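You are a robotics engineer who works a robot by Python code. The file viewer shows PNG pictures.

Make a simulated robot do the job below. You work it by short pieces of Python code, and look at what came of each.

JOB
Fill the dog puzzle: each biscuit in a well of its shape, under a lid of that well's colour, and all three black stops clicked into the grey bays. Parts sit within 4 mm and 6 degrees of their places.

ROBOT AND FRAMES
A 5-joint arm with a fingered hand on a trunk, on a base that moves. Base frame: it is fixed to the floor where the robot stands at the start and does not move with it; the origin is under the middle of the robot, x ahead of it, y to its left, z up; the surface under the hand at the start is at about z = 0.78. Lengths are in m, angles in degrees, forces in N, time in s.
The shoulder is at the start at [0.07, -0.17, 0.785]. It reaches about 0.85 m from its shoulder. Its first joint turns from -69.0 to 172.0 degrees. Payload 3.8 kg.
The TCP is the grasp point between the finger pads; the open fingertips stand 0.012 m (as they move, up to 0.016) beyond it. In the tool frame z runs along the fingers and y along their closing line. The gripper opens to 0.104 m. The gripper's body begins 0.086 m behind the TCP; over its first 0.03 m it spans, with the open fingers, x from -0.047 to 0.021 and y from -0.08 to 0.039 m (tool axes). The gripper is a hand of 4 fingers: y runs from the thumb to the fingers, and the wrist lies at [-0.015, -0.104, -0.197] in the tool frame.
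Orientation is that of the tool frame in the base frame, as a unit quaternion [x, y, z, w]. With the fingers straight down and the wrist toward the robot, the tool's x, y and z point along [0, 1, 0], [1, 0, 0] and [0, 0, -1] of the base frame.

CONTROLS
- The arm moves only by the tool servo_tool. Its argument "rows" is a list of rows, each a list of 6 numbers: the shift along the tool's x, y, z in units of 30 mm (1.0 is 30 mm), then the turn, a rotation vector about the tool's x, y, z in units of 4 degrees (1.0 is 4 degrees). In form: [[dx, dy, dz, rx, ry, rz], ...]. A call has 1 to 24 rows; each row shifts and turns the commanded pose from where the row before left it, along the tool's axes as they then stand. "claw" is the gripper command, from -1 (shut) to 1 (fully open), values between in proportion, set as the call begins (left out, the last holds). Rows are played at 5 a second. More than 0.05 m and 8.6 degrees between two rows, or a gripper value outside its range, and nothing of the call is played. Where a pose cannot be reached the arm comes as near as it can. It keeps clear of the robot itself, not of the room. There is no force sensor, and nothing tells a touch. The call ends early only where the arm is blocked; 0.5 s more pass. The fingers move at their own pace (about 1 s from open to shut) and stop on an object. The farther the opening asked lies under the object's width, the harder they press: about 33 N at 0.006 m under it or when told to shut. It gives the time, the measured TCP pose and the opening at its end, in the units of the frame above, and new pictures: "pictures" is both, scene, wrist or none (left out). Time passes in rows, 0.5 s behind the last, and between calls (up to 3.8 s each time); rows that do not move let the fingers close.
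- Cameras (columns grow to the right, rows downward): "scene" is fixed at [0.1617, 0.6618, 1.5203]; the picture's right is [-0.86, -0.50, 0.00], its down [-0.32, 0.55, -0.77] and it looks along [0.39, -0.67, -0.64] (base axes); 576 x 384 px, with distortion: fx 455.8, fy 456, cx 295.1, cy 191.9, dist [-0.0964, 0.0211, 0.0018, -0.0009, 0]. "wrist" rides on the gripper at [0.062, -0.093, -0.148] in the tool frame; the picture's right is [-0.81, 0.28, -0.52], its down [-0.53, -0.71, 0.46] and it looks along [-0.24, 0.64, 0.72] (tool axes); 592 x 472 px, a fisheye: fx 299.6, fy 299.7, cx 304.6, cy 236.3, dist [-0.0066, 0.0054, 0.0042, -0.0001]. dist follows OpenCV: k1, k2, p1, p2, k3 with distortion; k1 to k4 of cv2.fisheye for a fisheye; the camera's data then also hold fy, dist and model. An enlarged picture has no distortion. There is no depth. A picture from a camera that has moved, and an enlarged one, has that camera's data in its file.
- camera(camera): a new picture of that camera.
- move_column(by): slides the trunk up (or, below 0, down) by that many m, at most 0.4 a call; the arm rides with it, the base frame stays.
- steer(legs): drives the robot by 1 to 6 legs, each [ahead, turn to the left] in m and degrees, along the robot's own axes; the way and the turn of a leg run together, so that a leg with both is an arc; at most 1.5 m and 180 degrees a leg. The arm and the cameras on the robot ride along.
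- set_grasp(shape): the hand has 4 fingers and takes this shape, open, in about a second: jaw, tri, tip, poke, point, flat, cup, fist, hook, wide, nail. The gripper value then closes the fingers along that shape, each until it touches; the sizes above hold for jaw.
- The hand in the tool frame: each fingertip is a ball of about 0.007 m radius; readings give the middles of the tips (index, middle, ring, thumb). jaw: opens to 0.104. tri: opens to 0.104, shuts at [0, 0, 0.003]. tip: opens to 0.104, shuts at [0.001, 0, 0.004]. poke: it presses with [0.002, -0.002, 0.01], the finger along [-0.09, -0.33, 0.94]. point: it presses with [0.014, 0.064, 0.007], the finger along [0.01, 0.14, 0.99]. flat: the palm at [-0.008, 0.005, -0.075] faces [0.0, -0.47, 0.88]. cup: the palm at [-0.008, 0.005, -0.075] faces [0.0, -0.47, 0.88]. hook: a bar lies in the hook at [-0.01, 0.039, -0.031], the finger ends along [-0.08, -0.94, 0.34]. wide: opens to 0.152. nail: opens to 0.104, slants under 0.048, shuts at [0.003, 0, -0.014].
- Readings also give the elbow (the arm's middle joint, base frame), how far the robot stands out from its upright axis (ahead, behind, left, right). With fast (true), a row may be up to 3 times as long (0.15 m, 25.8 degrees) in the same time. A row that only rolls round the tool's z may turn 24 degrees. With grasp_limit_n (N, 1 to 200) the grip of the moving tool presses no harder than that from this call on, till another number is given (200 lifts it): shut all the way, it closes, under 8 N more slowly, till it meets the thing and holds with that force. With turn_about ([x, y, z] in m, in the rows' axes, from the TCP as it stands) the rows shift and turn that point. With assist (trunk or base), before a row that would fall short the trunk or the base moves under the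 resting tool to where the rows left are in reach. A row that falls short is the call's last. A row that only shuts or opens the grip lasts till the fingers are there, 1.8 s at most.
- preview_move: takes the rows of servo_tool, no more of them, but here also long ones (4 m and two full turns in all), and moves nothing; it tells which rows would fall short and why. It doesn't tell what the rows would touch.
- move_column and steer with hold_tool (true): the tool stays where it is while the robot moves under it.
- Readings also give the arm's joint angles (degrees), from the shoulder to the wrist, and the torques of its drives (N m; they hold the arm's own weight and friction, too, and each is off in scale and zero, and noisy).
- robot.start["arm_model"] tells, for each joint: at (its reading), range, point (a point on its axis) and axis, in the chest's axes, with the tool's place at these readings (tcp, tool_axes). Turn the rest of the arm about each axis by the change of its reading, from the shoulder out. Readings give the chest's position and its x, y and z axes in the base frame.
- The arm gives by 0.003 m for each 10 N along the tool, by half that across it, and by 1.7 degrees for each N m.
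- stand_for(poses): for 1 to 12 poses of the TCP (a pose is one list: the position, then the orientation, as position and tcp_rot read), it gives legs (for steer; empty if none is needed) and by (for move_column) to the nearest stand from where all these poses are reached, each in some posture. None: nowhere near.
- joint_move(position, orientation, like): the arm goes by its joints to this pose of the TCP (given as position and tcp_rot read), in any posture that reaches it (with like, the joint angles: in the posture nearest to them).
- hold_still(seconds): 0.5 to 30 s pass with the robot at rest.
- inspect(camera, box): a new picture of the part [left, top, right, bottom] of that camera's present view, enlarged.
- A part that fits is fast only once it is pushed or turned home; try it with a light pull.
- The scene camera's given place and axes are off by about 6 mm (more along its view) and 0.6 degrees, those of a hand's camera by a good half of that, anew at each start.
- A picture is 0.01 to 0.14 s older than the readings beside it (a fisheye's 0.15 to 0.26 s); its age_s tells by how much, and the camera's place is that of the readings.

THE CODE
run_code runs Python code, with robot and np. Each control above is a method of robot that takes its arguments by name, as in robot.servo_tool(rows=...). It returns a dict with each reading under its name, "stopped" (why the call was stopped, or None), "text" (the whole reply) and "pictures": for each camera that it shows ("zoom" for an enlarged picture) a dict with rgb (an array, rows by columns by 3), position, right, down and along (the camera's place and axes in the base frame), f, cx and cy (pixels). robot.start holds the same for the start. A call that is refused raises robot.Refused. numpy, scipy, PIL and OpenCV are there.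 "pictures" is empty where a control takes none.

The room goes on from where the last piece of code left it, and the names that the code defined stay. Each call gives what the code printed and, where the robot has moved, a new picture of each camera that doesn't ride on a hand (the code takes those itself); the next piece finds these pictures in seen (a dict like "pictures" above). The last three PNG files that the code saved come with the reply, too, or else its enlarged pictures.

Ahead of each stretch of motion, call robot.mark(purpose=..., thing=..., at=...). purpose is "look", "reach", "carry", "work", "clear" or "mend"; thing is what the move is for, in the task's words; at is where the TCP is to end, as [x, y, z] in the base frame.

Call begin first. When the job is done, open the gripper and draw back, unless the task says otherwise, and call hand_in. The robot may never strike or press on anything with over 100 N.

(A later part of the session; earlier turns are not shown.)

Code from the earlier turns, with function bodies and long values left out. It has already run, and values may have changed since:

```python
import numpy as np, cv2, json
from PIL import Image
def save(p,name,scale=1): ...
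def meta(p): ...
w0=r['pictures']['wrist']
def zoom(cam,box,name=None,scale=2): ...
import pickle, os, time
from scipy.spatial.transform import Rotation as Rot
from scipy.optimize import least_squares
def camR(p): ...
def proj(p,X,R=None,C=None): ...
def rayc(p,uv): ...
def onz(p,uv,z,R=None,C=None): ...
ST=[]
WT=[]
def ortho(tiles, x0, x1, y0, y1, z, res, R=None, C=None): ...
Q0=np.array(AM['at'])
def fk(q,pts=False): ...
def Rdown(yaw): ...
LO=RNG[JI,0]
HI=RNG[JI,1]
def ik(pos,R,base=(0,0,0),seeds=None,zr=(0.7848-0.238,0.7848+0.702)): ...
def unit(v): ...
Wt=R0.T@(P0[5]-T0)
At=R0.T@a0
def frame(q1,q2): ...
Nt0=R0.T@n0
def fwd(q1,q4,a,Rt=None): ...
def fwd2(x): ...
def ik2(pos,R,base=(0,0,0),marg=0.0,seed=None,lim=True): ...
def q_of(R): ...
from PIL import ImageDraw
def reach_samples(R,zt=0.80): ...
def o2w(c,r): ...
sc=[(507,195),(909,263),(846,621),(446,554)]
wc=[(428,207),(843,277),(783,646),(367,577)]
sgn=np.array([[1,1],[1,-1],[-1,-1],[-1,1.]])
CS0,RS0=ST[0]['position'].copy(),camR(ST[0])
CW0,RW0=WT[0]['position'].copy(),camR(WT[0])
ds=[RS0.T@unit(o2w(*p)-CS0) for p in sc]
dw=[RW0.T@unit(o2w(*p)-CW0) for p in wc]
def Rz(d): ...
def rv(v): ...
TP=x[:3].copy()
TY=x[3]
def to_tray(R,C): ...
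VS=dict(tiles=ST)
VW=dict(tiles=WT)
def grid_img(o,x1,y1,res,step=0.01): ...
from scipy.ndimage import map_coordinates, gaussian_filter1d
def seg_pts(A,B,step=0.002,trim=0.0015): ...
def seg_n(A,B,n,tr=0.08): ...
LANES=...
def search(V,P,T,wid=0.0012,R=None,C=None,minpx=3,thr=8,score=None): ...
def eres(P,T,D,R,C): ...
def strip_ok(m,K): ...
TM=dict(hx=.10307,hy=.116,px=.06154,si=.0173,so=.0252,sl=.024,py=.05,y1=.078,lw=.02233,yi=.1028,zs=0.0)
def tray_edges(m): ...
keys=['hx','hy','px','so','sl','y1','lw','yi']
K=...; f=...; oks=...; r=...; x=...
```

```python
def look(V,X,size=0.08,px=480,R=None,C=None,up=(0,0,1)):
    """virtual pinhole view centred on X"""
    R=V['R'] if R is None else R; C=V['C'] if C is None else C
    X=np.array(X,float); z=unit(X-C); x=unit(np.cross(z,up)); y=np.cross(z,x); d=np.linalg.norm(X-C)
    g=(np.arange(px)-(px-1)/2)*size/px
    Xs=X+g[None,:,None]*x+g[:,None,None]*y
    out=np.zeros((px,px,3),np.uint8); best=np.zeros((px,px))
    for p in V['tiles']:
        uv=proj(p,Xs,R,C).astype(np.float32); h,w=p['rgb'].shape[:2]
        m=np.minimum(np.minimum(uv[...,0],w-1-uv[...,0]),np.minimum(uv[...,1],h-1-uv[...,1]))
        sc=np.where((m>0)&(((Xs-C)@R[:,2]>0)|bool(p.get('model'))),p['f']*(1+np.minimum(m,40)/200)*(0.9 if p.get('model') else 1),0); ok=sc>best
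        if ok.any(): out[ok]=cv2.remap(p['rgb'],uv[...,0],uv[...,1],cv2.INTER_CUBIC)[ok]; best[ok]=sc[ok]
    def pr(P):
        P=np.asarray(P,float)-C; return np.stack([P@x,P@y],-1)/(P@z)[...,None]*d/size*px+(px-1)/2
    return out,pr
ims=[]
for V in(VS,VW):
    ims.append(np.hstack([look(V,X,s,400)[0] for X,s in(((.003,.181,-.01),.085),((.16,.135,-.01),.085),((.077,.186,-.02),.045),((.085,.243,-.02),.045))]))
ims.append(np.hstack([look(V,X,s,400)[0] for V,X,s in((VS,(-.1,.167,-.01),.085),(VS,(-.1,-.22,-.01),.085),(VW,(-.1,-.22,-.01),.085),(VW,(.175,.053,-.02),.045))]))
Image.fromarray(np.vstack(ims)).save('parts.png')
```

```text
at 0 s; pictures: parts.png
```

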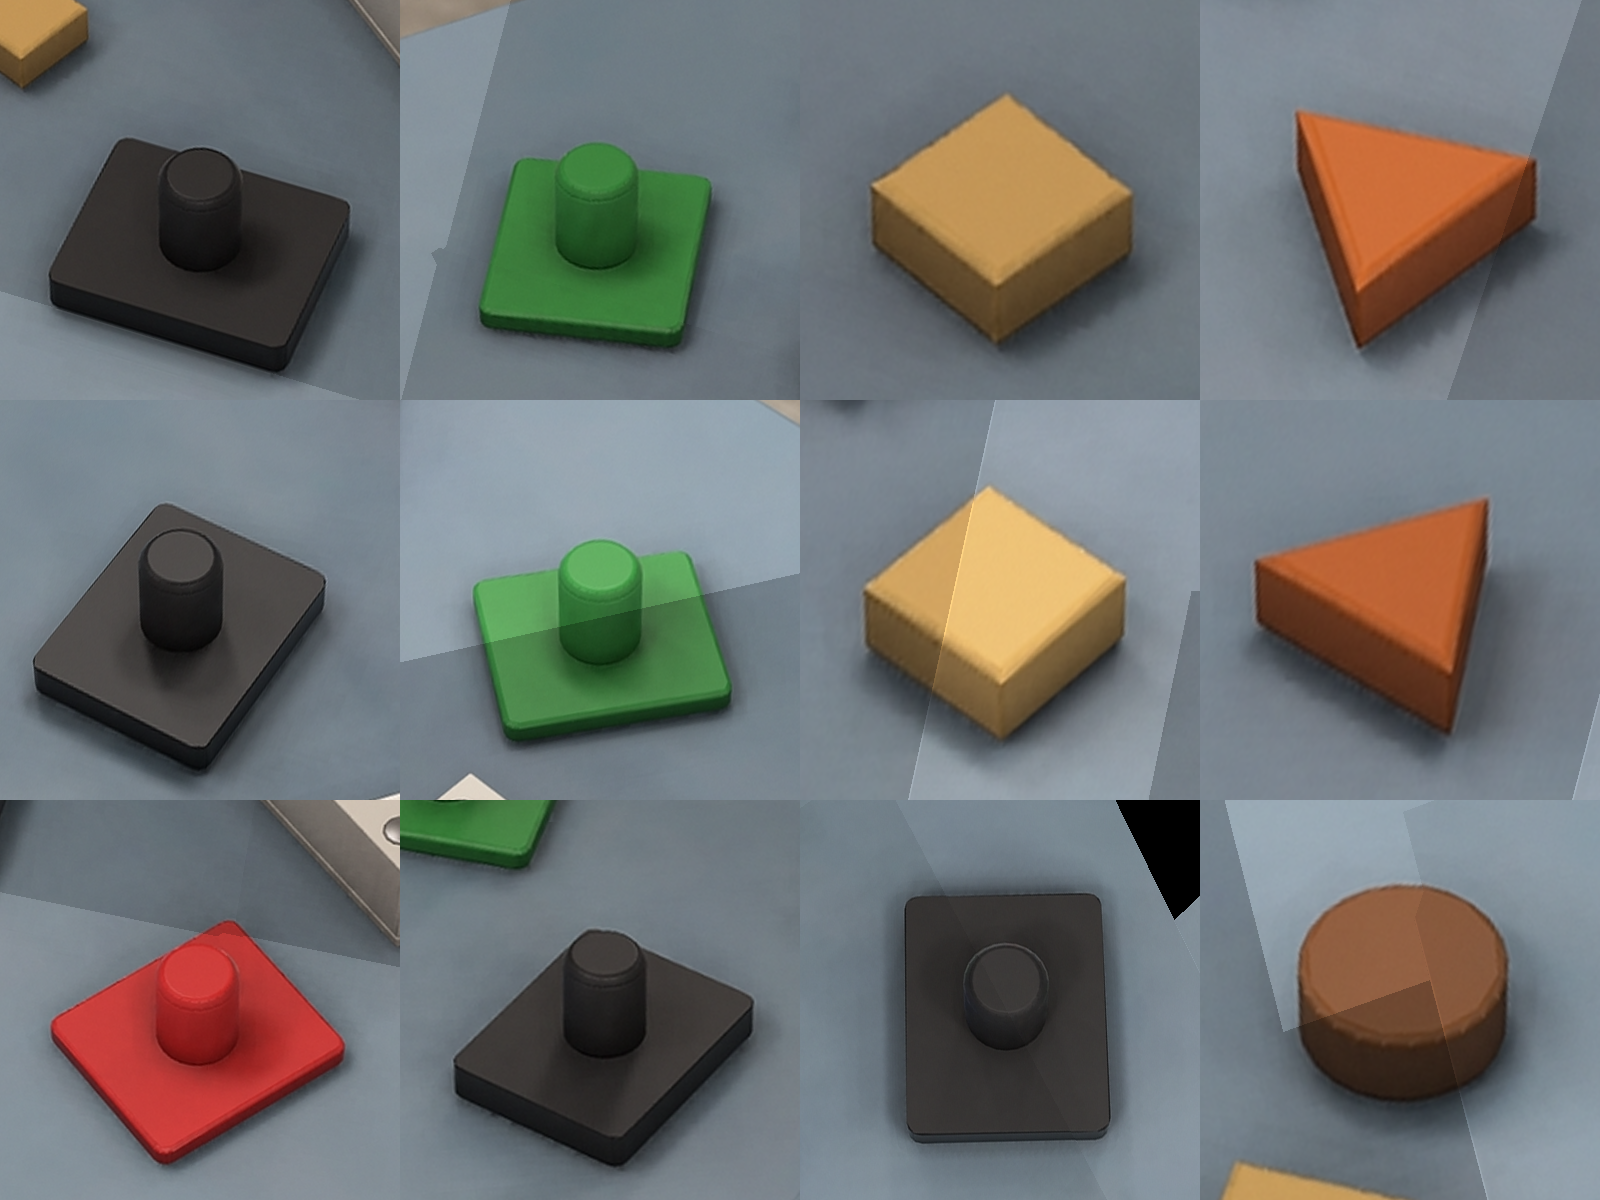

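```python
def px2t(c,r): return np.array([0.24-0.0004*r,0.3-0.0004*c])
def ang(p,q): d=px2t(*q)-px2t(*p); return np.degrees(np.arctan2(d[1],d[0]))
# yaw: direction of the long side (lid, stop), of a side's normal (square), of a corner (triangle)
PARTS={
'B1':('lid','b',(155,201),ang((78,187),(148,283))),'G1':('lid','g',(411,199),ang((332,215),(402,117))),'G2':('lid','g',(800,123),ang((722,108),(828,45))),
'R1':('lid','r',(1079,151),ang((1018,93),(1032,220))),'R2':('lid','r',(1414,120),ang((1333,130),(1422,35))),'B2':('lid','b',(1281,313),ang((1207,349),(1325,384))),
'B3':('lid','b',(1240,651),ang((1166,625),(1222,729))),'G3':('lid','g',(1446,657),ang((1377,617),(1413,731))),'R3':('lid','r',(333,849),90),
'K1':('stop','k',(291,602),ang((197,581),(283,684))),'K2':('stop','k',(1460,457),0),'K3':('stop','k',(1301,854),ang((1232,905),(1372,911))),
'S1':('sq','y',(285,410),ang((266,446),(320,428))),'S2':('sq','y',(642,259),ang((625,291),(674,279))),'S3':('sq','y',(1136,912),ang((1103,905),(1136,946))),
'C1':('ro','n',(613,161),0),'C2':('ro','n',(1228,159),0),'C3':('ro','n',(1128,380),0),
'T1':('tr','o',(139,389),ang((139,389),(185,394))),'T2':('tr','o',(1469,301),ang((1469,301),(1427,320))),'T3':('tr','o',(1499,921),ang((1499,921),(1468,952)))}
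PARTS={k:dict(kind=v[0],col=v[1],xy=px2t(*v[2]),yaw=v[3]) for k,v in PARTS.items()}
DIM=dict(zt=-0.025,lidL=.0495,lidW=.043,lidH=.0045,lidK=.026,stopL=.054,stopW=.043,stopH=.008,stopK=.029,kr=.0088,sqA=.0208,sqH=.0105,roR=.0117,roH=.0105,trR=.017,trH=.0105)
def part_edges(kind,pose,Cam,D,vis=None):
    """pose=(R,t) of the part's bottom centre; returns points, tangents, tag; vis fixes the choice of edges"""
    R,t=pose; c=R.T@(Cam-t); P=[];T=[];K=[]
    c0=c if vis is None else vis
    H=D[kind+'H']
    def add(A,B,n,k,tr=0.12):
        p,tt=seg_n(A,B,n,tr); P.append(p);T.append(tt);K.extend([k]*n)
    def cyl(r,z0,z1,tag,bottom=True,rt=None):
        az=np.arctan2(c[1],c[0]); b=np.arccos(min(1,r/np.hypot(c[0],c[1])))
        rt=r if rt is None else rt
        for rr,zz,th in((rt,z1,az+np.pi+np.linspace(-1.2,1.2,14)),)+(((r,z0,az+np.linspace(-1.2,1.2,14)),) if bottom else ()):
            P.append(np.c_[rr*np.cos(th),rr*np.sin(th),zz+0*th]); T.append(np.c_[-np.sin(th),np.cos(th),0*th]); K.extend([tag+('t' if zz==z1 else 'b')]*len(th))
        for s in(1,-1):
            x,y=r*np.cos(az+s*b),r*np.sin(az+s*b); A,B=(x,y,z0),(x,y,z1-(0.002 if tag=='k' else 0))
            add(*((A,B) if s>0 else (B,A)),6,tag+'v',.2)
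    if kind=='ro': cyl(D['roR'],0,H,'p')
    else:
        if kind in('lid','stop'): a,b=D[kind+'L']/2,D[kind+'W']/2; V=np.array([[a,b],[-a,b],[-a,-b],[a,-b]])
        elif kind=='sq': a=D['sqA']/2; V=np.array([[a,a],[-a,a],[-a,-a],[a,-a]])
        else: V=D['trR']*np.array([[np.cos(u),np.sin(u)] for u in np.radians([0,120,240])])
        fr=[]
        for i in range(len(V)):
            A,B=V[i],V[(i+1)%len(V)]; m=np.array([B[1]-A[1],A[0]-B[0]]); front=(c0[:2]-A)@m>0; fr.append(front)
            z=0 if front else H; add((*A,z),(*B,z),16,'pb' if front else 'pt')
        if kind in('sq','tr'):
            for i in range(len(V)):
                if fr[i]!=fr[i-1]:
                    A,B=(*V[i],0),(*V[i],H); add(*((B,A) if fr[i] else (A,B)),4,'pv',.3)
        else: cyl(D['kr'],H,D[kind+'K'],'k',True,D['kr']-0.0008)
    P=np.vstack(P);T=np.vstack(T);K=np.array(K)
    if vis is None and kind in('lid','stop'):   # plate edges hidden by the knob
        s=np.linspace(H,D[kind+'K']+.001,12); Q=P[:,None]+(c-P)[:,None]*((s[None]-P[:,2:])/(c[2]-P[:,2:]))[...,None]
        hid=(np.linalg.norm(Q[...,:2],axis=-1).min(1)<D['kr']+0.0012)&np.char.startswith(K,'p'); K=np.where(hid,'x',K)
    return P@R.T+t,T@R.T,K,c
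def feat(c,col):
    c=c+6.0; s=c.sum(-1); r,g,b=c[...,0]/s,c[...,1]/s,c[...,2]/s
    return {'r':r-(g+b)/2,'g':g-(r+b)/2,'b':b-(r+g)/2,'y':r-b,'n':r-b,'o':r-b,'k':-np.log(s)*.3}[col]
def part_search(V,kind,col,pose,wid,R=None,C=None,D=None):
    C_=V['C'] if C is None else C
    P,T,K,c=part_edges(kind,pose,C_,D or DIM)
    m=search(V,P,T,wid,R,C,thr=2.5)
    fa,fb=feat(m['ca'],col),feat(m['cb'],col)
    lim={'r':.3,'g':.17,'b':.17,'y':.12,'n':.1,'o':.2,'k':-1.66}[col]
    outer=(np.abs(fa-fb)>0.08)&(np.maximum(fa,fb)>lim)&(np.minimum(fa,fb)<lim)
    inner=np.char.startswith(K,'k')&(np.minimum(fa,fb)>lim)&(K!='kt')
    m['ok']&=(K!='x')&(outer|inner); m['K']=K; m['vis']=c; m['P']=P
    return m
def ppose(p,D=None): return Rz(p['yaw']),np.r_[p['xy'],(D or DIM)['zt']]
def fit_parts(views,names,dkeys,wids,use=lambda n,i:True):
    for wid in wids:
        M={(n,i):part_search(V,PARTS[n]['kind'],PARTS[n]['col'],ppose(PARTS[n]),wid) for n in names for i,V in enumerate(views) if use(n,i)}
        x0=np.r_[np.concatenate([np.r_[PARTS[n]['xy']*1000,PARTS[n]['yaw']] for n in names]),[DIM[k]*1000 for k in dkeys]]
        def one(x,n,i):
            D=dict(DIM); D.update({k:x[3*len(names)+j]/1000 for j,k in enumerate(dkeys)}); j=3*names.index(n); m=M[n,i]; V=views[i]
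            P,T,_,_=part_edges(PARTS[n]['kind'],(Rz(x[j+2]),np.r_[x[j:j+2]/1000,D['zt']]),V['C'],D,m['vis']); k=m['ok']
            return eres(P[k],T[k],m['D'][k],V['R'],V['C'])
        f=lambda x:np.concatenate([one(x,n,i) for n,i in M]+[(x-x0)*0.02])
        sp=np.vstack([np.tile(np.r_[np.repeat([q==n for q in names],3),np.ones(len(dkeys))],(M[n,i]['ok'].sum(),1)) for n,i in M]+[np.eye(len(x0))])
        x=least_squares(f,x0,loss='soft_l1',f_scale=0.15,jac_sparsity=sp,max_nfev=25).x
        for j,n in enumerate(names): PARTS[n]['xy']=x[3*j:3*j+2]/1000; PARTS[n]['yaw']=x[3*j+2]
        DIM.update({k:float(x[3*len(names)+j]/1000) for j,k in enumerate(dkeys)})
    for n in names: print(n,np.round(PARTS[n]['xy']*1000,1),round(PARTS[n]['yaw'],1),[(int(M[n,i]['ok'].sum()),round(float(np.median(np.abs(one(x,n,i)))),2)) for i in range(len(views)) if (n,i) in M and M[n,i]['ok'].any()])
    print({k:round(v*1000,2) for k,v in DIM.items()})
def overlay(V,n,size=None,px=260,pose=None,R=None,C=None):
    p=PARTS[n]; pose=pose or ppose(p); size=size or (0.085 if p['kind'] in('lid','stop') else 0.045)
    im,pr=look(V,pose[1]+[0,0,size/8],size,px,R,C); im=im.copy(); P,T,K,_=part_edges(p['kind'],pose,V['C'] if C is None else C,DIM)
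    for u,k in zip(pr(P),K):
        if k!='x': cv2.circle(im,(int(round(u[0]*16)),int(round(u[1]*16))),12,(255,255,0),-1,cv2.LINE_AA,4)
    cv2.putText(im,n,(3,14),0,.5,(255,255,255)); return im
use=lambda n,i: not(i==1 and n in('R2','K2','T3','R3','B1'))
names=list(PARTS); t0=time.time()
fit_parts([VS,VW],names,[],[0.002,0.0015],use)
fit_parts([VS,VW],names,list(DIM),[0.001,0.0007],use); print(time.time()-t0)
for V,fn in((VS,'os.png'),(VW,'ow.png')):
    ims=[overlay(V,n,px=240) for n in names]; Image.fromarray(np.vstack([np.hstack(ims[i*7:i*7+7]) for i in range(3)])).save(fn)
```

```text
B1 [157.8 238.4] -143.9 [(91, 0.14)]
G1 [160.  135.6] -35.2 [(72, 0.45), (76, 0.46)]
G2 [189.4 -20.3] -60.4 [(85, 0.79), (92, 0.35)]
R1 [ 178.6 -131. ] -173.1 [(93, 0.45), (91, 0.19)]
R2 [ 190.5 -263.9] -42.0 [(95, 0.11)]
B2 [ 113.4 -211.1] -106.7 [(89, 0.24), (81, 0.25)]
B3 [ -21.  -195.5] -152.7 [(95, 0.68), (90, 0.19)]
G3 [ -23.6 -277.3] -163.3 [(93, 0.51), (87, 0.17)]
R3 [-100.7  168.2] 90.2 [(88, 0.13)]
K1 [ -1.7 183.5] -139.6 [(62, 0.06), (27, 0.04)]
K2 [  56.  -282.6] -0.6 [(66, 0.04)]
K3 [-101.5 -219.4] -92.1 [(64, 0.22), (62, 0.11)]
S1 [ 74.4 187.3] -72.7 [(72, 0.26), (32, 0.18)]
S2 [134.8  44.8] -76.7 [(67, 0.27), (36, 0.82)]
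S3 [-124.1 -153. ] -142.6 [(72, 0.43), (6, 0.26)]
C1 [175.1  55.5] 0.0 [(40, 0.07), (18, 0.81)]
C2 [ 176.7 -190.8] 0.0 [(40, 0.41), (38, 0.36)]
C3 [  88.6 -151.2] 0.0 [(40, 0.54), (40, 0.29)]
T1 [ 83.5 243.8] -97.1 [(54, 0.25), (21, 0.16)]
T2 [ 119.5 -284.9] 115.0 [(56, 0.25)]
T3 [-129.1 -297.3] 139.5 [(56, 0.28)]
{'zt': -25.0, 'lidL': 49.5, 'lidW': 43.0, 'lidH': 4.5, 'lidK': 26.0, 'stopL': 54.0, 'stopW': 43.0, 'stopH': 8.0, 'stopK': 29.0, 'kr': 8.8, 'sqA': 20.8, 'sqH': 10.5, 'roR': 11.7, 'roH': 10.5, 'trR': 17.0, 'trH': 10.5}
B1 [159.5 237.8] -143.7 [(94, 0.1)]
G1 [160.4 135.6] -35.4 [(88, 0.19), (87, 0.15)]
G2 [190.6 -20.2] -60.4 [(93, 0.08), (94, 0.09)]
R1 [ 179.9 -131.4] -172.8 [(95, 0.15), (89, 0.11)]
R2 [ 192.3 -265.8] -42.0 [(95, 0.07)]
B2 [ 114.5 -212.1] -107.1 [(84, 0.15), (90, 0.1)]
B3 [ -20.5 -196. ] -152.6 [(95, 0.08), (90, 0.06)]
G3 [ -23.  -278.4] -163.3 [(92, 0.08), (87, 0.1)]
R3 [-99.7 167.4] 90.2 [(87, 0.03)]
K1 [ -0.7 183.1] -139.7 [(62, 0.1), (51, 0.1)]
K2 [  57.  -283.8] -0.7 [(67, 0.05)]
K3 [-101.2 -220. ] -92.1 [(64, 0.05), (59, 0.08)]
S1 [ 76.4 186.4] -72.8 [(72, 0.16), (72, 0.09)]
S2 [137.2  43.4] -76.1 [(68, 0.17), (70, 0.07)]
S3 [-122.7 -155. ] -141.0 [(72, 0.13), (56, 0.04)]
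C1 [177.4  54.1] 0.0 [(40, 0.09), (40, 0.08)]
C2 [ 178.4 -191.8] 0.0 [(40, 0.18), (40, 0.13)]
C3 [  89.8 -152. ] 0.0 [(37, 0.09), (40, 0.06)]
T1 [ 84.9 243.5] -96.5 [(56, 0.14), (56, 0.09)]
T2 [ 121.4 -286.9] 115.6 [(56, 0.04)]
T3 [-128.1 -299.5] 138.9 [(56, 0.02)]
{'zt': -27.18, 'lidL': 49.05, 'lidW': 43.01, 'lidH': 5.04, 'lidK': 26.68, 'stopL': 54.03, 'stopW': 43.63, 'stopH': 8.91, 'stopK': 30.21, 'kr': 8.73, 'sqA': 20.49, 'sqH': 9.97, 'roR': 11.79, 'roH': 10.33, 'trR': 16.29, 'trH': 10.37}
15.001859903335571
at 0 s; pictures: os.png, ow.png
```

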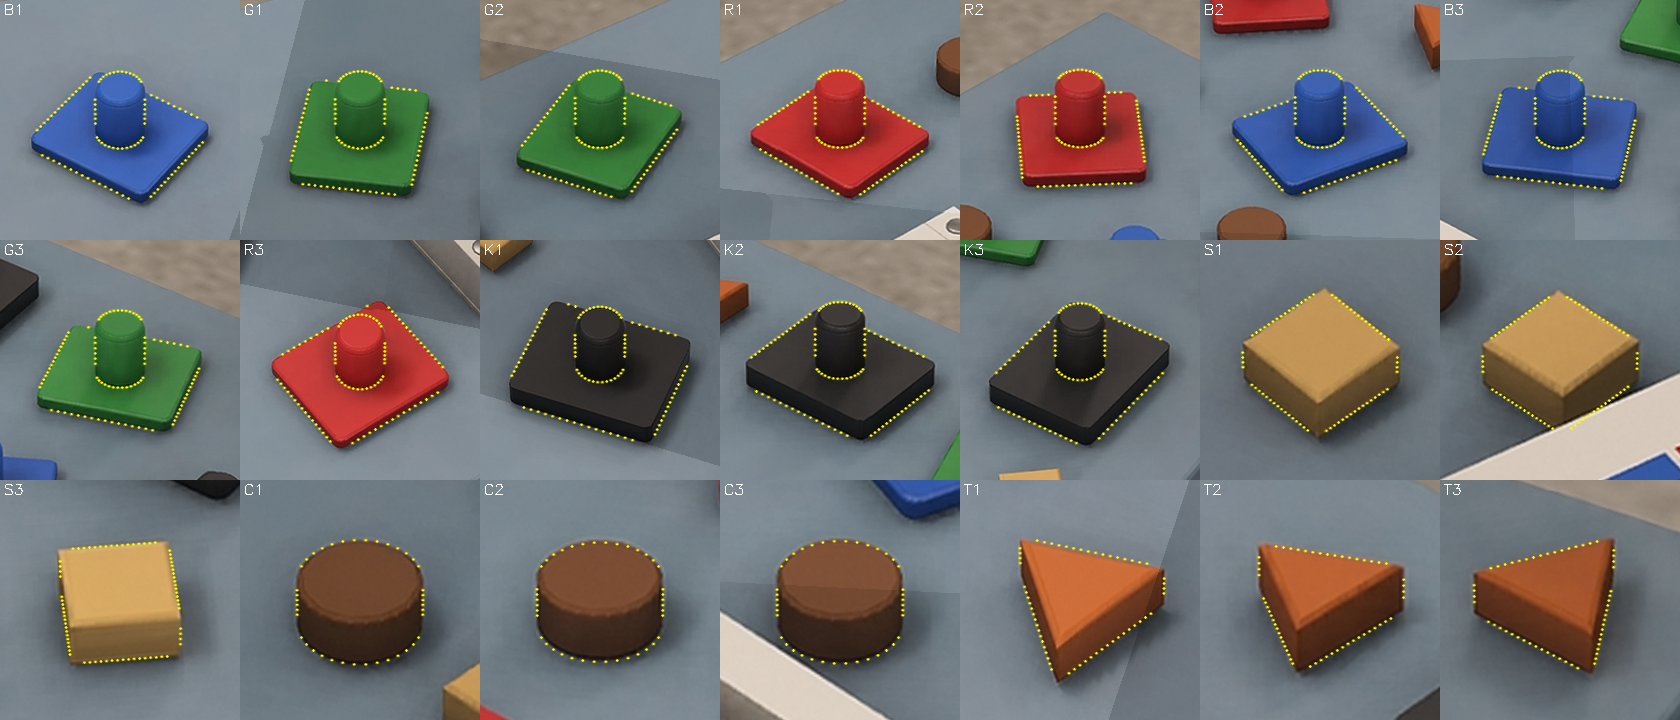

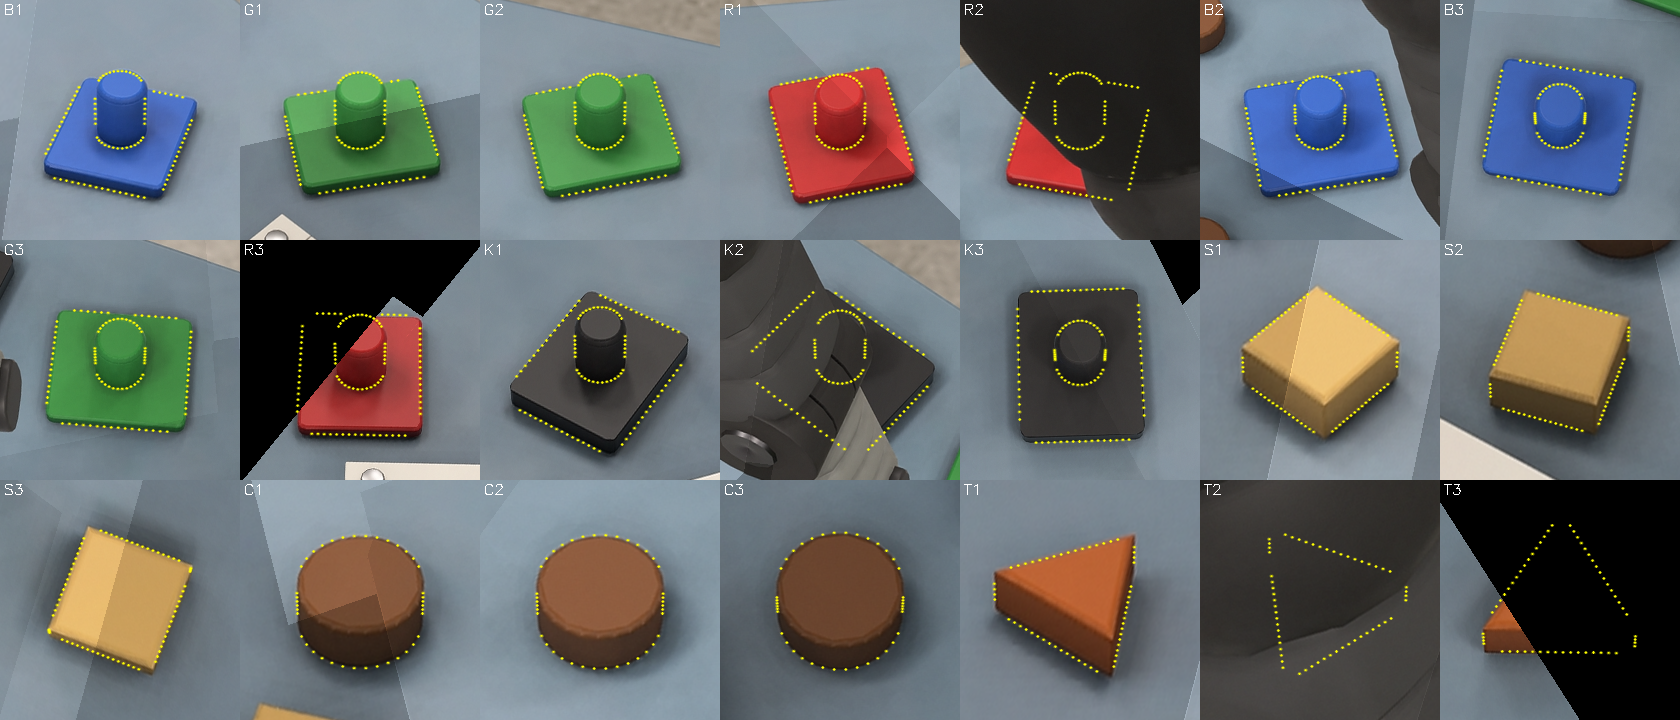

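```python
# tray pose in the base frame, first estimate from the wrist camera
TY=-9.45; TP=CW0-Rz(TY)@VW['C']; print('tray',TP,'by scene',CS0-Rz(TY)@VS['C'])
def t2w(p): p=np.asarray(p,float); return p@Rz(TY).T+TP
def w2t(p): return (np.asarray(p,float)-TP)@Rz(TY)
print('robot in tray frame',w2t([0,0,0]))
s0=robot.start['pictures']['scene']
a=ortho([w0],-0.1,0.9,-0.6,0.6,0.2,0.0016); b=ortho([s0],-0.1,0.9,-0.6,0.6,0.0,0.0016)
Image.fromarray(np.hstack([np.array(grid_img(a,0.9,0.6,0.0016,0.1)),np.array(grid_img(b,0.9,0.6,0.0016,0.1))])).save('a.png')
zoom('scene',[288,192,576,384],'b.png'); zoom('scene',[240,30,360,140],'c.png')
```

```text
tray [0.6135 0.1085 0.8131] by scene [0.6062 0.1077 0.8153]
robot in tray frame [-0.5873 -0.2078 -0.8131]
at 0 s; pictures: a.png, b.png, c.png
```

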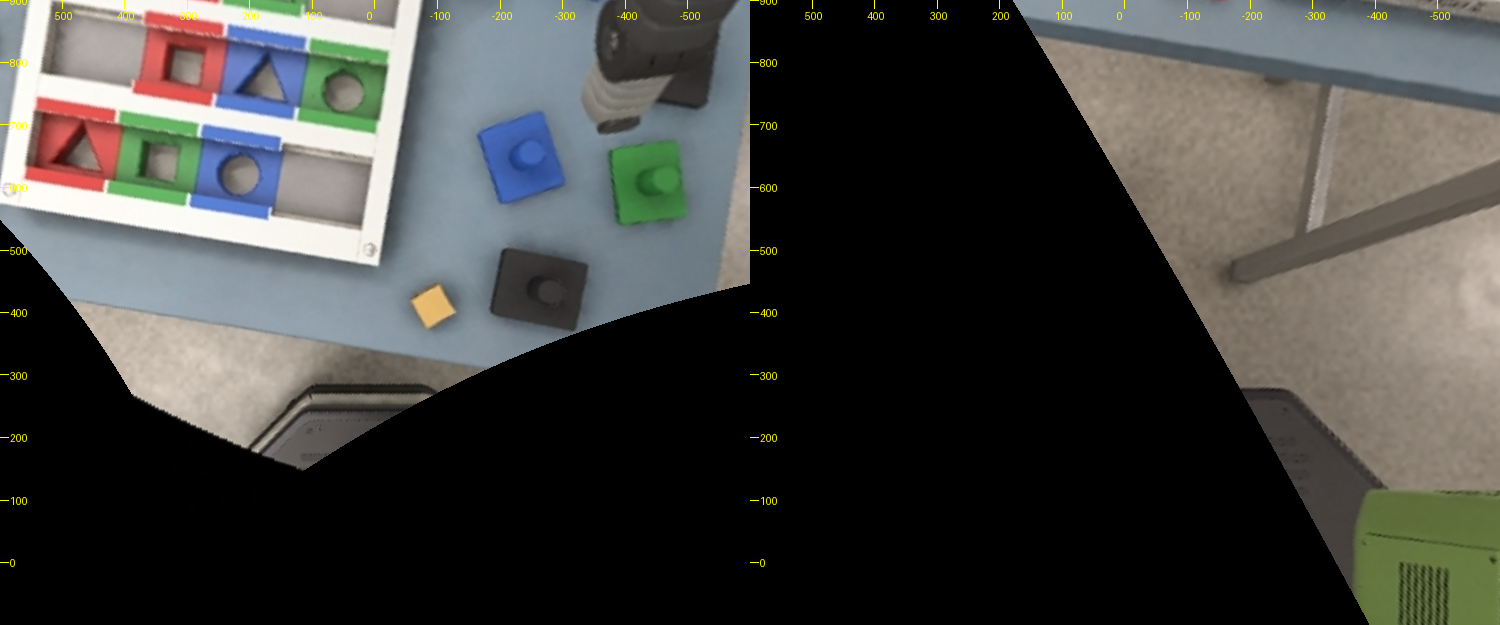

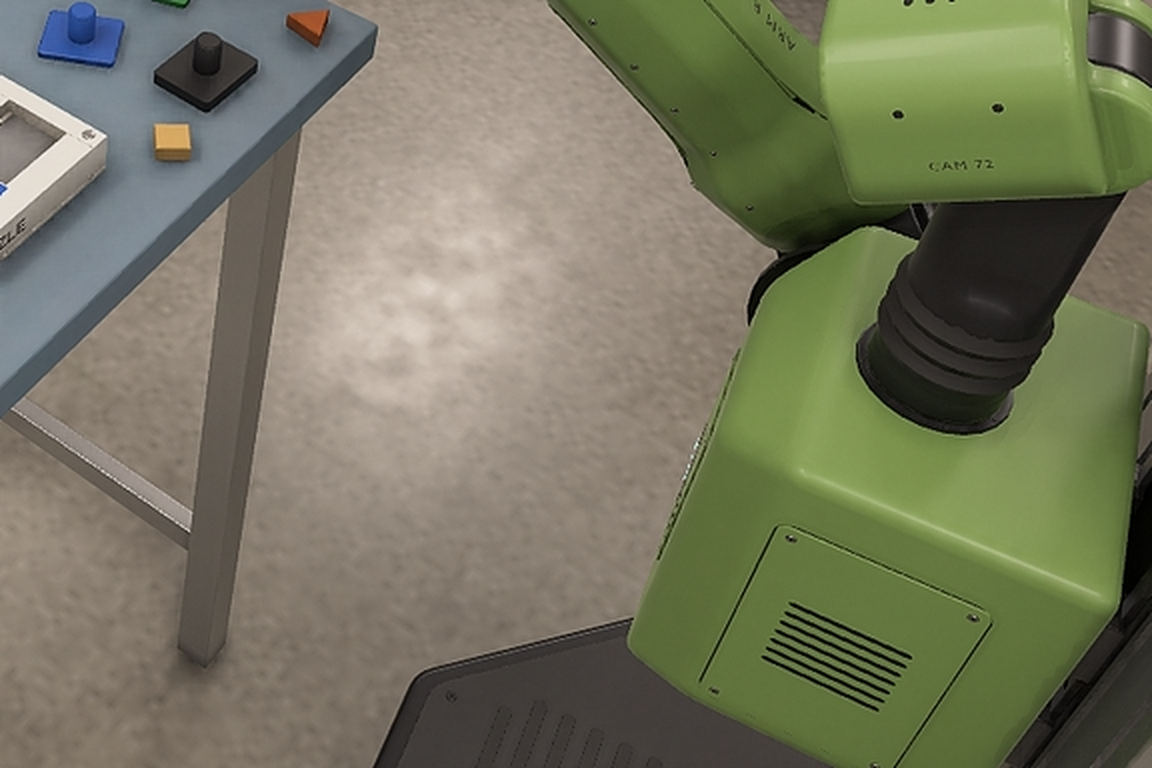

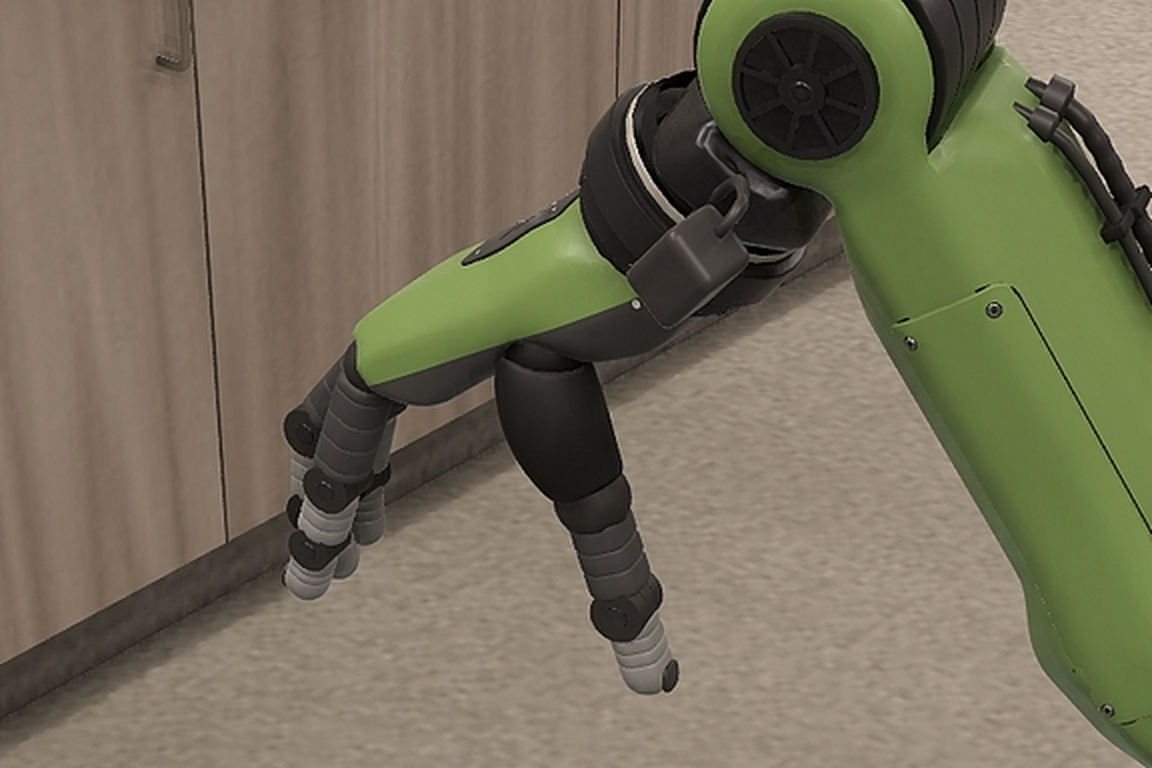

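```python
from scipy.spatial import cKDTree
rs=np.random.RandomState(1); n=200000
SD=np.stack([rs.uniform(-85,-25,n),rs.uniform(45,147,n),rs.uniform(2,144,n),rs.uniform(-115,115,n)],-1)
_E2,_W2,_a2,_=fwd2(SD); k=np.abs(_a2[:,2]+0.7986)<0.06; SD=SD[k]; KD=cKDTree(np.c_[_W2[k,:2],0.4*_a2[k,:2]])
def ikb(xy,yawrel):
    """batch, chest frame, fingers down, elbow-out family. returns q, g (trunk height minus TCP height), margin"""
    c,s=np.cos(np.radians(yawrel)),np.sin(np.radians(yawrel)); z=0*c
    Rr=np.stack([np.stack([-s,c,z],-1),np.stack([c,s,z],-1),np.stack([z,z,z-1],-1)],-1)
    Wd=np.c_[xy,z]+Rr@Wt; a=Rr@At; nt=Rr@Nt0
    x=SD[KD.query(np.c_[Wd[:,:2],0.4*a[:,:2]])[1]].copy()
    def F(x): E,W,aa,n=fwd2(x); return np.concatenate([W[...,:2]-Wd[:,None,:2],0.3*(aa-a[:,None])],-1)
    for it in range(8):
        ff=F(x[:,None,:]+np.vstack([np.zeros(4),np.eye(4)*.01])); f=ff[:,0]; J=((ff[:,1:]-ff[:,:1])/.01).transpose(0,2,1)
        dx=np.linalg.solve(J.transpose(0,2,1)@J+1e-10*np.eye(4),(J.transpose(0,2,1)@f[...,None]))[...,0]
        x=x-dx*np.minimum(1,10/(np.abs(dx).max(-1)+1e-12))[:,None]
    f=F(x[:,None])[:,0]; E,W,aa,n=fwd2(x)
    q7=(Q0[6]+np.degrees(np.arctan2((np.cross(n,nt)*a).sum(-1),(n*nt).sum(-1)))+180)%360-180
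    q=np.c_[x,q7]; g=Wd[:,2]-W[:,2]
    mg=np.minimum(q-(LO+[0,0,15,0,0]),HI-q).min(1); mg[(np.abs(f).max(1)>3e-4)|(g>0.64)|(q[:,0]>-20)]=-99
    return q,g,mg
gx=np.arange(-0.4,0.86,0.02); gy=np.arange(-0.9,-0.09,0.02); gw=np.arange(-60,121,5.)
t0=time.time(); GG=np.stack(np.meshgrid(gx,gy,gw,indexing='ij'),-1).reshape(-1,3)
_q,_g,_m=ikb(GG[:,:2],GG[:,2]); MG=np.maximum(_m,-10).reshape(len(gx),len(gy),len(gw)); print(time.time()-t0)
def mg_at(st,xy,yaw):
    """st (N,3) stands, xy one point, yaw (M,) -> (N,M)"""
    d=xy-st[:,:2]; c,s=np.cos(np.radians(st[:,2])),np.sin(np.radians(st[:,2])); x=c*d[:,0]+s*d[:,1]; y=-s*d[:,0]+c*d[:,1]
    w=np.asarray(yaw,float)[None]-st[:,2:3]; o=0*w
    return map_coordinates(MG,[(x[:,None]-gx[0])/.02+o,(y[:,None]-gy[0])/.02+o,(w-gw[0])/5],order=1,cval=-10)
WELL={}; BAY={}
for li,ws,sg in LANES:
    BAY[li]=np.array([li*TM['px'],-sg*0.0752])
    for k,col,sh in ws: WELL[li,k]=dict(xy=np.array([li*TM['px'],sg*(TM['y1']-(k-1)*TM['py'])]),col=col,sh=sh)
STN=np.stack(np.meshgrid(np.arange(-0.62,-0.39,0.02),np.arange(-0.5,0.41,0.02),np.arange(30,131,5.),indexing='ij'),-1).reshape(-1,3)
def wrap(a,p): return (a+p/2)%p-p/2
FE={}
for n,p in PARTS.items():
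    if p['kind'] in('lid','stop'):
        yp=np.arange(20,181,5.); d=wrap(90-p['yaw'],180); best=np.full(len(STN),-10.)
        pl=np.max([mg_at(STN,BAY[l],yp) for l in BAY],0)
        for dd in([d,d-180*np.sign(d)] if abs(d)>75 else [d]): best=np.maximum(best,np.minimum(mg_at(STN,p['xy'],yp-dd),pl).max(1))
    else:
        ys={'sq':[90+wrap(p['yaw'],90)],'tr':[90+wrap(p['yaw'],120)],'ro':np.arange(20,181,5.)}[p['kind']]
        best=mg_at(STN,p['xy'],ys).max(1)
    FE[n]=best
WF=np.min([mg_at(STN,w['xy'],[90])[:,0] for w in WELL.values()]+[mg_at(STN,b,[90])[:,0] for b in BAY.values()],0)
cnt=np.sum([FE[n]>2 for n in FE],0)*(WF>2)
for X in np.unique(STN[:,0]):
    k=np.where(STN[:,0]==X)[0]
    for i in k[np.argsort(-cnt[k]-0.01*WF[k])[:2]]: print(np.round(STN[i],2),cnt[i],round(WF[i],1),[n for n in FE if FE[n][i]<=2])
```

```text
3.1916518211364746
[-0.62 -0.1  75.  ] 16 8.0 ['R2', 'S3', 'T1', 'T2', 'T3']
[-0.62 -0.08 70.  ] 16 7.0 ['R2', 'S3', 'T1', 'T2', 'T3']
[-0.6  0.  65. ] 17 4.4 ['R2', 'S3', 'T2', 'T3']
[-0.6   0.02 65.  ] 17 4.0 ['R2', 'S3', 'T2', 'T3']
[-0.58 -0.16 75.  ] 17 8.4 ['R2', 'S3', 'T1', 'T3']
[-0.58 -0.14 65.  ] 17 7.8 ['S1', 'S3', 'T1', 'T3']
[-0.56 -0.2  75.  ] 18 9.1 ['S3', 'T1', 'T3']
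[-0.56 -0.16 75.  ] 18 8.1 ['S3', 'T1', 'T3']
[-0.54 -0.14 75.  ] 19 7.3 ['S3', 'T3']
[-0.54 -0.1  70.  ] 19 5.6 ['S3', 'T3']
[-0.52 -0.2  80.  ] 19 9.2 ['S3', 'T3']
[-0.52 -0.16 75.  ] 19 7.4 ['S3', 'T3']
[-0.5  -0.22 80.  ] 19 9.3 ['S3', 'T3']
[-0.5 -0.2 80. ] 19 8.9 ['S3', 'T3']
[-0.48 -0.26 85.  ] 19 11.0 ['S3', 'T3']
[-0.48 -0.22 80.  ] 19 9.0 ['S3', 'T3']
[-0.46 -0.3  90.  ] 19 13.0 ['S3', 'T3']
[-0.46 -0.28 85.  ] 19 11.2 ['S3', 'T3']
[-0.44 -0.32 90.  ] 19 13.0 ['S3', 'T3']
[-0.44 -0.28 85.  ] 19 11.0 ['S3', 'T3']
[-0.42 -0.32 90.  ] 19 13.0 ['S3', 'T3']
[-0.42 -0.3  85.  ] 19 11.3 ['S3', 'T3']
[-0.4 -0.4 90. ] 19 12.8 ['T1', 'T3']
[-0.4 -0.3 85. ] 19 10.8 ['S3', 'T3']
at 0 s; pictures: none, as the robot has not moved
```

```python
def ikt(st,xy,yaw):
    xy=np.atleast_2d(xy); d=xy-np.array(st[:2]); c,s=np.cos(np.radians(st[2])),np.sin(np.radians(st[2]))
    return ikb(np.c_[c*d[:,0]+s*d[:,1],-s*d[:,0]+c*d[:,1]],np.zeros(len(xy))+yaw-st[2])
ys=np.array([-.075,-.025,.025,.075])
for st in[(-.587,-.208,70),(-.56,-.2,75),(-.54,-.14,75),(-.52,-.2,80),(-.5,-.22,80),(-.46,-.3,90),(-.52,-.05,80),(-.52,0,90),(-.52,.1,90),(-.56,0.05,80)]:
    print(st)
    for yaw in(70,90,120):
        print('   ',yaw,[np.round(ikt(st,np.c_[0*ys+l*.0615,ys],yaw)[1]*1000).astype(int).tolist() for l in(-1,0,1)],np.round(ikt(st,[0,0],yaw)[0][0]))
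```

```text
(-0.587, -0.208, 70)
    70 [[490, 449, 409, 375], [476, 442, 406, 370], [450, 419, 385, 349]] [-53.  97.  98.  -8.  97.]
    90 [[481, 447, 409, 367], [462, 431, 395, 352], [428, 398, 361, -164]] [-53.  99.  91.  11.  83.]
    120 [[456, 426, 388, 338], [428, 398, 357, -148], [378, 345, -100, -47]] [-55. 107.  80.  39.  65.]
(-0.56, -0.2, 75)
    70 [[539, 494, 448, 409], [524, 487, 449, 413], [499, 468, 435, 400]] [-53.  84.  98. -11.  88.]
    90 [[519, 487, 451, 413], [504, 476, 443, 406], [476, 450, 419, 382]] [-54.  88.  92.   7.  76.]
    120 [[489, 465, 435, 396], [469, 445, 415, 375], [430, 406, 374, 329]] [-58.  97.  82.  33.  60.]
(-0.54, -0.14, 75)
    70 [[593, 552, 503, 453], [570, 537, 499, 458], [541, 514, 483, 448]] [-52.  70.  95.  -8.  74.]
    90 [[552, 526, 495, 458], [538, 515, 488, 455], [511, 491, 466, 436]] [-56.  77.  91.   9.  65.]
    120 [[514, 497, 474, 444], [497, 481, 459, 430], [464, 449, 427, 397]] [-62.  90.  84.  32.  51.]
(-0.52, -0.2, 80)
    70 [[598, 542, 482, 432], [575, 533, 488, 446], [549, 516, 479, 443]] [-51.  70.  99. -16.  78.]
    90 [[552, 520, 483, 443], [542, 515, 483, 447], [521, 497, 468, 434]] [-55.  77.  94.   2.  69.]
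    120 [[514, 493, 467, 434], [503, 483, 457, 425], [476, 457, 431, 397]] [-60.  89.  86.  26.  55.]
(-0.5, -0.22, 80)
    70 [[583, 517, 452, 409], [565, 517, 469, 429], [544, 507, 468, 431]] [-52.  74. 105. -22.  82.]
    90 [[539, 503, 463, 423], [536, 505, 470, 432], [520, 493, 461, 425]] [-55.  79.  99.  -3.  71.]
    120 [[507, 484, 454, 419], [501, 478, 450, 415], [480, 458, 429, 393]] [-60.  91.  91.  22.  57.]
(-0.46, -0.3, 90)
    70 [[678, 520, 436, 409], [600, 525, 467, 431], [573, 522, 477, 440]] [-51.  72. 107. -30.  87.]
    90 [[549, 503, 458, 420], [553, 515, 475, 437], [544, 511, 475, 438]] [-53.  75. 101. -11.  75.]
    120 [[513, 487, 456, 421], [515, 490, 460, 424], [502, 478, 448, 410]] [-58.  86.  93.  15.  61.]
(-0.52, -0.05, 80)
    70 [[683, 668, 640, 598], [647, 633, 609, 575], [606, 596, 577, 549]] [-48.  47.  72.  10.  54.]
    90 [[608, 596, 577, 552], [588, 580, 564, 542], [557, 552, 539, 521]] [-57.  58.  77.  20.  50.]
    120 [[545, 540, 530, 514], [528, 525, 517, 503], [496, 496, 489, 476]] [-67.  73.  77.  37.  38.]
(-0.52, 0, 90)
    70 [[704, 726, 735, 731], [668, 685, 689, 680], [618, 636, 640, 632]] [-36.  33.  31.  37.  48.]
    90 [[648, 651, 646, 634], [614, 621, 620, 611], [567, 580, 583, 578]] [-53.  43.  52.  38.  43.]
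    120 [[556, 563, 564, 559], [533, 543, 546, 543], [491, 505, 512, 511]] [-69.  57.  63.  48.  31.]
(-0.52, 0.1, 90)
    70 [[611, 668, 704, 726], [579, 635, 668, 685], [516, 582, 618, 636]] [-35.  32.   7.  60.  46.]
    90 [[611, 635, 648, 651], [564, 596, 614, 621], [491, 540, 567, 580]] [-53.  38.  34.  56.  38.]
    120 [[521, 542, 556, 563], [489, 516, 533, 543], [425, 466, 491, 505]] [-72.  51.  52.  61.  23.]
(-0.56, 0.05, 80)
    70 [[657, 664, 660, 645], [614, 623, 621, 609], [561, 574, 576, 569]] [-47.  45.  50.  31.  53.]
    90 [[594, 599, 596, 587], [559, 568, 569, 563], [506, 523, 528, 526]] [-58.  54.  57.  41.  46.]
    120 [[524, 533, 536, 532], [491, 504, 509, 508], [433, 454, 464, 466]] [-70.  68.  60.  55.  32.]
at 0 s; pictures: none, as the robot has not moved
```

```python
def report(st):
    print('STAND',st)
    print('  wells',{k:(round(float(ikt(st,w['xy'],90)[2][0])),round(float(ikt(st,w['xy'],90)[1][0])*100)) for k,w in WELL.items()})
    out={}
    for n,p in PARTS.items():
        if p['kind'] in('lid','stop'):
            yp=np.arange(20,181,5.); d=wrap(90-p['yaw'],180); res=[]
            for l in(-1,0,1):
                best=(-99,)
                for dd in([d,d-180*np.sign(d)] if abs(d)>75 else [d]):
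                    q1,g1,m1=ikt(st,np.tile(p['xy'],(len(yp),1)),yp-dd); q2,g2,m2=ikt(st,np.tile(BAY[l],(len(yp),1)),yp)
                    m=np.minimum(m1,m2); ok=yp[m>3]
                    if m.max()>best[0]: best=(round(float(m.max())),(int(ok.min()),int(ok.max())) if len(ok) else None)
                res.append(best)
            out[n]=res
        else:
            ys={'sq':90+wrap(p['yaw'],90)+np.array([-90,0]),'tr':np.array([90+wrap(p['yaw'],120)]),'ro':np.array([65,90,115.])}[p['kind']]
            q,g,m=ikt(st,np.tile(p['xy'],(len(ys),1)),ys); out[n]=[(round(y),round(mm),round(gg*100),round(qq[2])) for y,mm,gg,qq in zip(ys,m,g,q) if mm>0]
    for n in out: print('  ',n,out[n])
for st in[(-.587,-.208,45),(-.587,-.208,55),(-.54,-.14,75),(-.52,-.12,75)]: report(st)
```

```text
STAND (-0.587, -0.208, 45)
  wells {(1, 1): (-99, 7), (1, 2): (-99, 8), (1, 3): (-99, 6), (0, 1): (16, 23), (0, 2): (-99, 7), (0, 3): (-99, 8), (-1, 1): (-99, 8), (-1, 2): (-99, 8), (-1, 3): (-99, 4)}
   B1 [(-99,), (-99,), (-99,)]
   G1 [(-99,), (-99,), (-99,)]
   G2 [(-99,), (-99,), (-99,)]
   R1 [(8, (115, 120)), (-99,), (-45, None)]
   R2 [(-99,), (-99,), (-11, None)]
   B2 [(18, (45, 120)), (-21, None), (14, (45, 90))]
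   B3 [(13, (90, 120)), (-99,), (6, (90, 90))]
   G3 [(15, (65, 120)), (-99,), (13, (65, 90))]
   R3 [(-49, None), (-49, None), (-49, None)]
   K1 [(-99,), (-99,), (-99,)]
   K2 [(10, (110, 120)), (-21, None), (4, (35, 40))]
   K3 [(12, (45, 120)), (-21, None), (12, (35, 90))]
   S1 []
   S2 []
   S3 [(39, 4, 35, 140), (129, 11, 36, 109)]
   C1 []
   C2 [(65, 20, 19, 62)]
   C3 [(65, 19, 29, 89), (90, 23, 23, 78)]
   T1 []
   T2 []
   T3 []
STAND (-0.587, -0.208, 55)
  wells {(1, 1): (-99, 4), (1, 2): (13, 15), (1, 3): (2, -15), (0, 1): (16, 36), (0, 2): (20, 31), (0, 3): (17, 24), (-1, 1): (1, 11), (-1, 2): (15, 25), (-1, 3): (20, 32)}
   B1 [(-99,), (-99,), (-99,)]
   G1 [(-99,), (-99,), (-99,)]
   G2 [(2, None), (-99,), (3, None)]
   R1 [(12, (120, 165)), (-50, None), (13, (120, 170))]
   R2 [(2, None), (-99,), (3, None)]
   B2 [(13, (40, 155)), (5, (70, 85)), (13, (40, 140))]
   B3 [(14, (50, 165)), (4, (85, 85)), (14, (50, 170))]
   G3 [(15, (40, 165)), (5, (80, 85)), (18, (40, 170))]
   R3 [(-26, None), (-26, None), (-26, None)]
   K1 [(-17, None), (-99,), (-17, None)]
   K2 [(13, (105, 165)), (-5, None), (14, (105, 170))]
   K3 [(13, (40, 100)), (5, (70, 85)), (13, (40, 100))]
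   S1 []
   S2 []
   S3 [(39, 11, 42, 133), (129, 2, 43, 104)]
   C1 []
   C2 [(65, 14, 31, 61), (90, 17, 19, 42)]
   C3 [(65, 14, 38, 84), (90, 14, 35, 74), (115, 13, 29, 63)]
   T1 []
   T2 [(86, 11, 36, 55)]
   T3 []
STAND (-0.54, -0.14, 75)
  wells {(1, 1): (12, 43), (1, 2): (11, 46), (1, 3): (10, 49), (0, 1): (8, 54), (0, 2): (9, 52), (0, 3): (11, 49), (-1, 1): (12, 46), (-1, 2): (10, 49), (-1, 3): (9, 52)}
   B1 [(1, None), (8, (110, 145)), (4, (110, 115))]
   G1 [(18, (65, 65)), (13, (40, 65)), (16, (20, 65))]
   G2 [(12, (60, 85)), (12, (40, 85)), (13, (20, 85))]
   R1 [(4, (100, 100)), (10, (100, 145)), (6, (100, 115))]
   R2 [(-53, None), (-5, None), (5, (20, 20))]
   B2 [(23, (60, 100)), (13, (40, 120)), (22, (20, 115))]
   B3 [(-4, None), (6, (40, 145)), (24, (30, 40))]
   G3 [(-7, None), (5, (40, 145)), (11, (40, 40))]
   R3 [(13, (60, 100)), (13, (60, 145)), (13, (60, 115))]
   K1 [(3, None), (9, (105, 145)), (4, (105, 115))]
   K2 [(15, (70, 70)), (13, (70, 145)), (14, (70, 70))]
   K3 [(11, (80, 90)), (11, (80, 90)), (11, (80, 90))]
   S1 []
   S2 [(104, 11, 38, 61)]
   S3 []
   C1 [(65, 12, 40, 68), (90, 13, 36, 57)]
   C2 [(65, 15, 48, 41), (90, 10, 40, 32), (115, 1, 30, 18)]
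   C3 [(65, 16, 56, 60), (90, 9, 51, 58), (115, 1, 46, 54)]
   T1 [(113, 13, -2, 40)]
   T2 [(86, 9, 46, 29)]
   T3 []
STAND (-0.52, -0.12, 75)
  wells {(1, 1): (12, 46), (1, 2): (11, 48), (1, 3): (10, 51), (0, 1): (8, 55), (0, 2): (9, 53), (0, 3): (10, 51), (-1, 1): (11, 47), (-1, 2): (9, 51), (-1, 3): (8, 54)}
   B1 [(1, None), (7, (110, 130)), (3, (110, 110))]
   G1 [(6, (80, 80)), (14, (40, 80)), (14, (40, 80))]
   G2 [(11, (65, 95)), (12, (40, 105)), (13, (40, 105))]
   R1 [(5, (95, 95)), (10, (95, 135)), (6, (95, 110))]
   R2 [(-49, None), (-2, None), (-6, None)]
   B2 [(20, (65, 95)), (14, (55, 120)), (20, (55, 110))]
   B3 [(-7, None), (4, (135, 135)), (-1, None)]
   G3 [(-10, None), (2, None), (-3, None)]
   R3 [(13, (65, 95)), (13, (60, 135)), (13, (60, 110))]
   K1 [(1, None), (8, (105, 135)), (5, (105, 110))]
   K2 [(13, (65, 65)), (13, (65, 65)), (13, (65, 65))]
   K3 [(7, (85, 90)), (7, (85, 90)), (7, (85, 90))]
   S1 []
   S2 [(104, 10, 41, 65)]
   S3 []
   C1 [(65, 13, 43, 72), (90, 13, 39, 61), (115, 10, 33, 49)]
   C2 [(65, 15, 50, 41), (90, 9, 43, 34), (115, 2, 35, 25)]
   C3 [(65, 17, 58, 59), (90, 8, 52, 58), (115, 0, 48, 56)]
   T1 [(113, 20, 25, 71)]
   T2 [(86, 9, 47, 29)]
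   T3 []
at 0 s; pictures: none, as the robot has not moved
```

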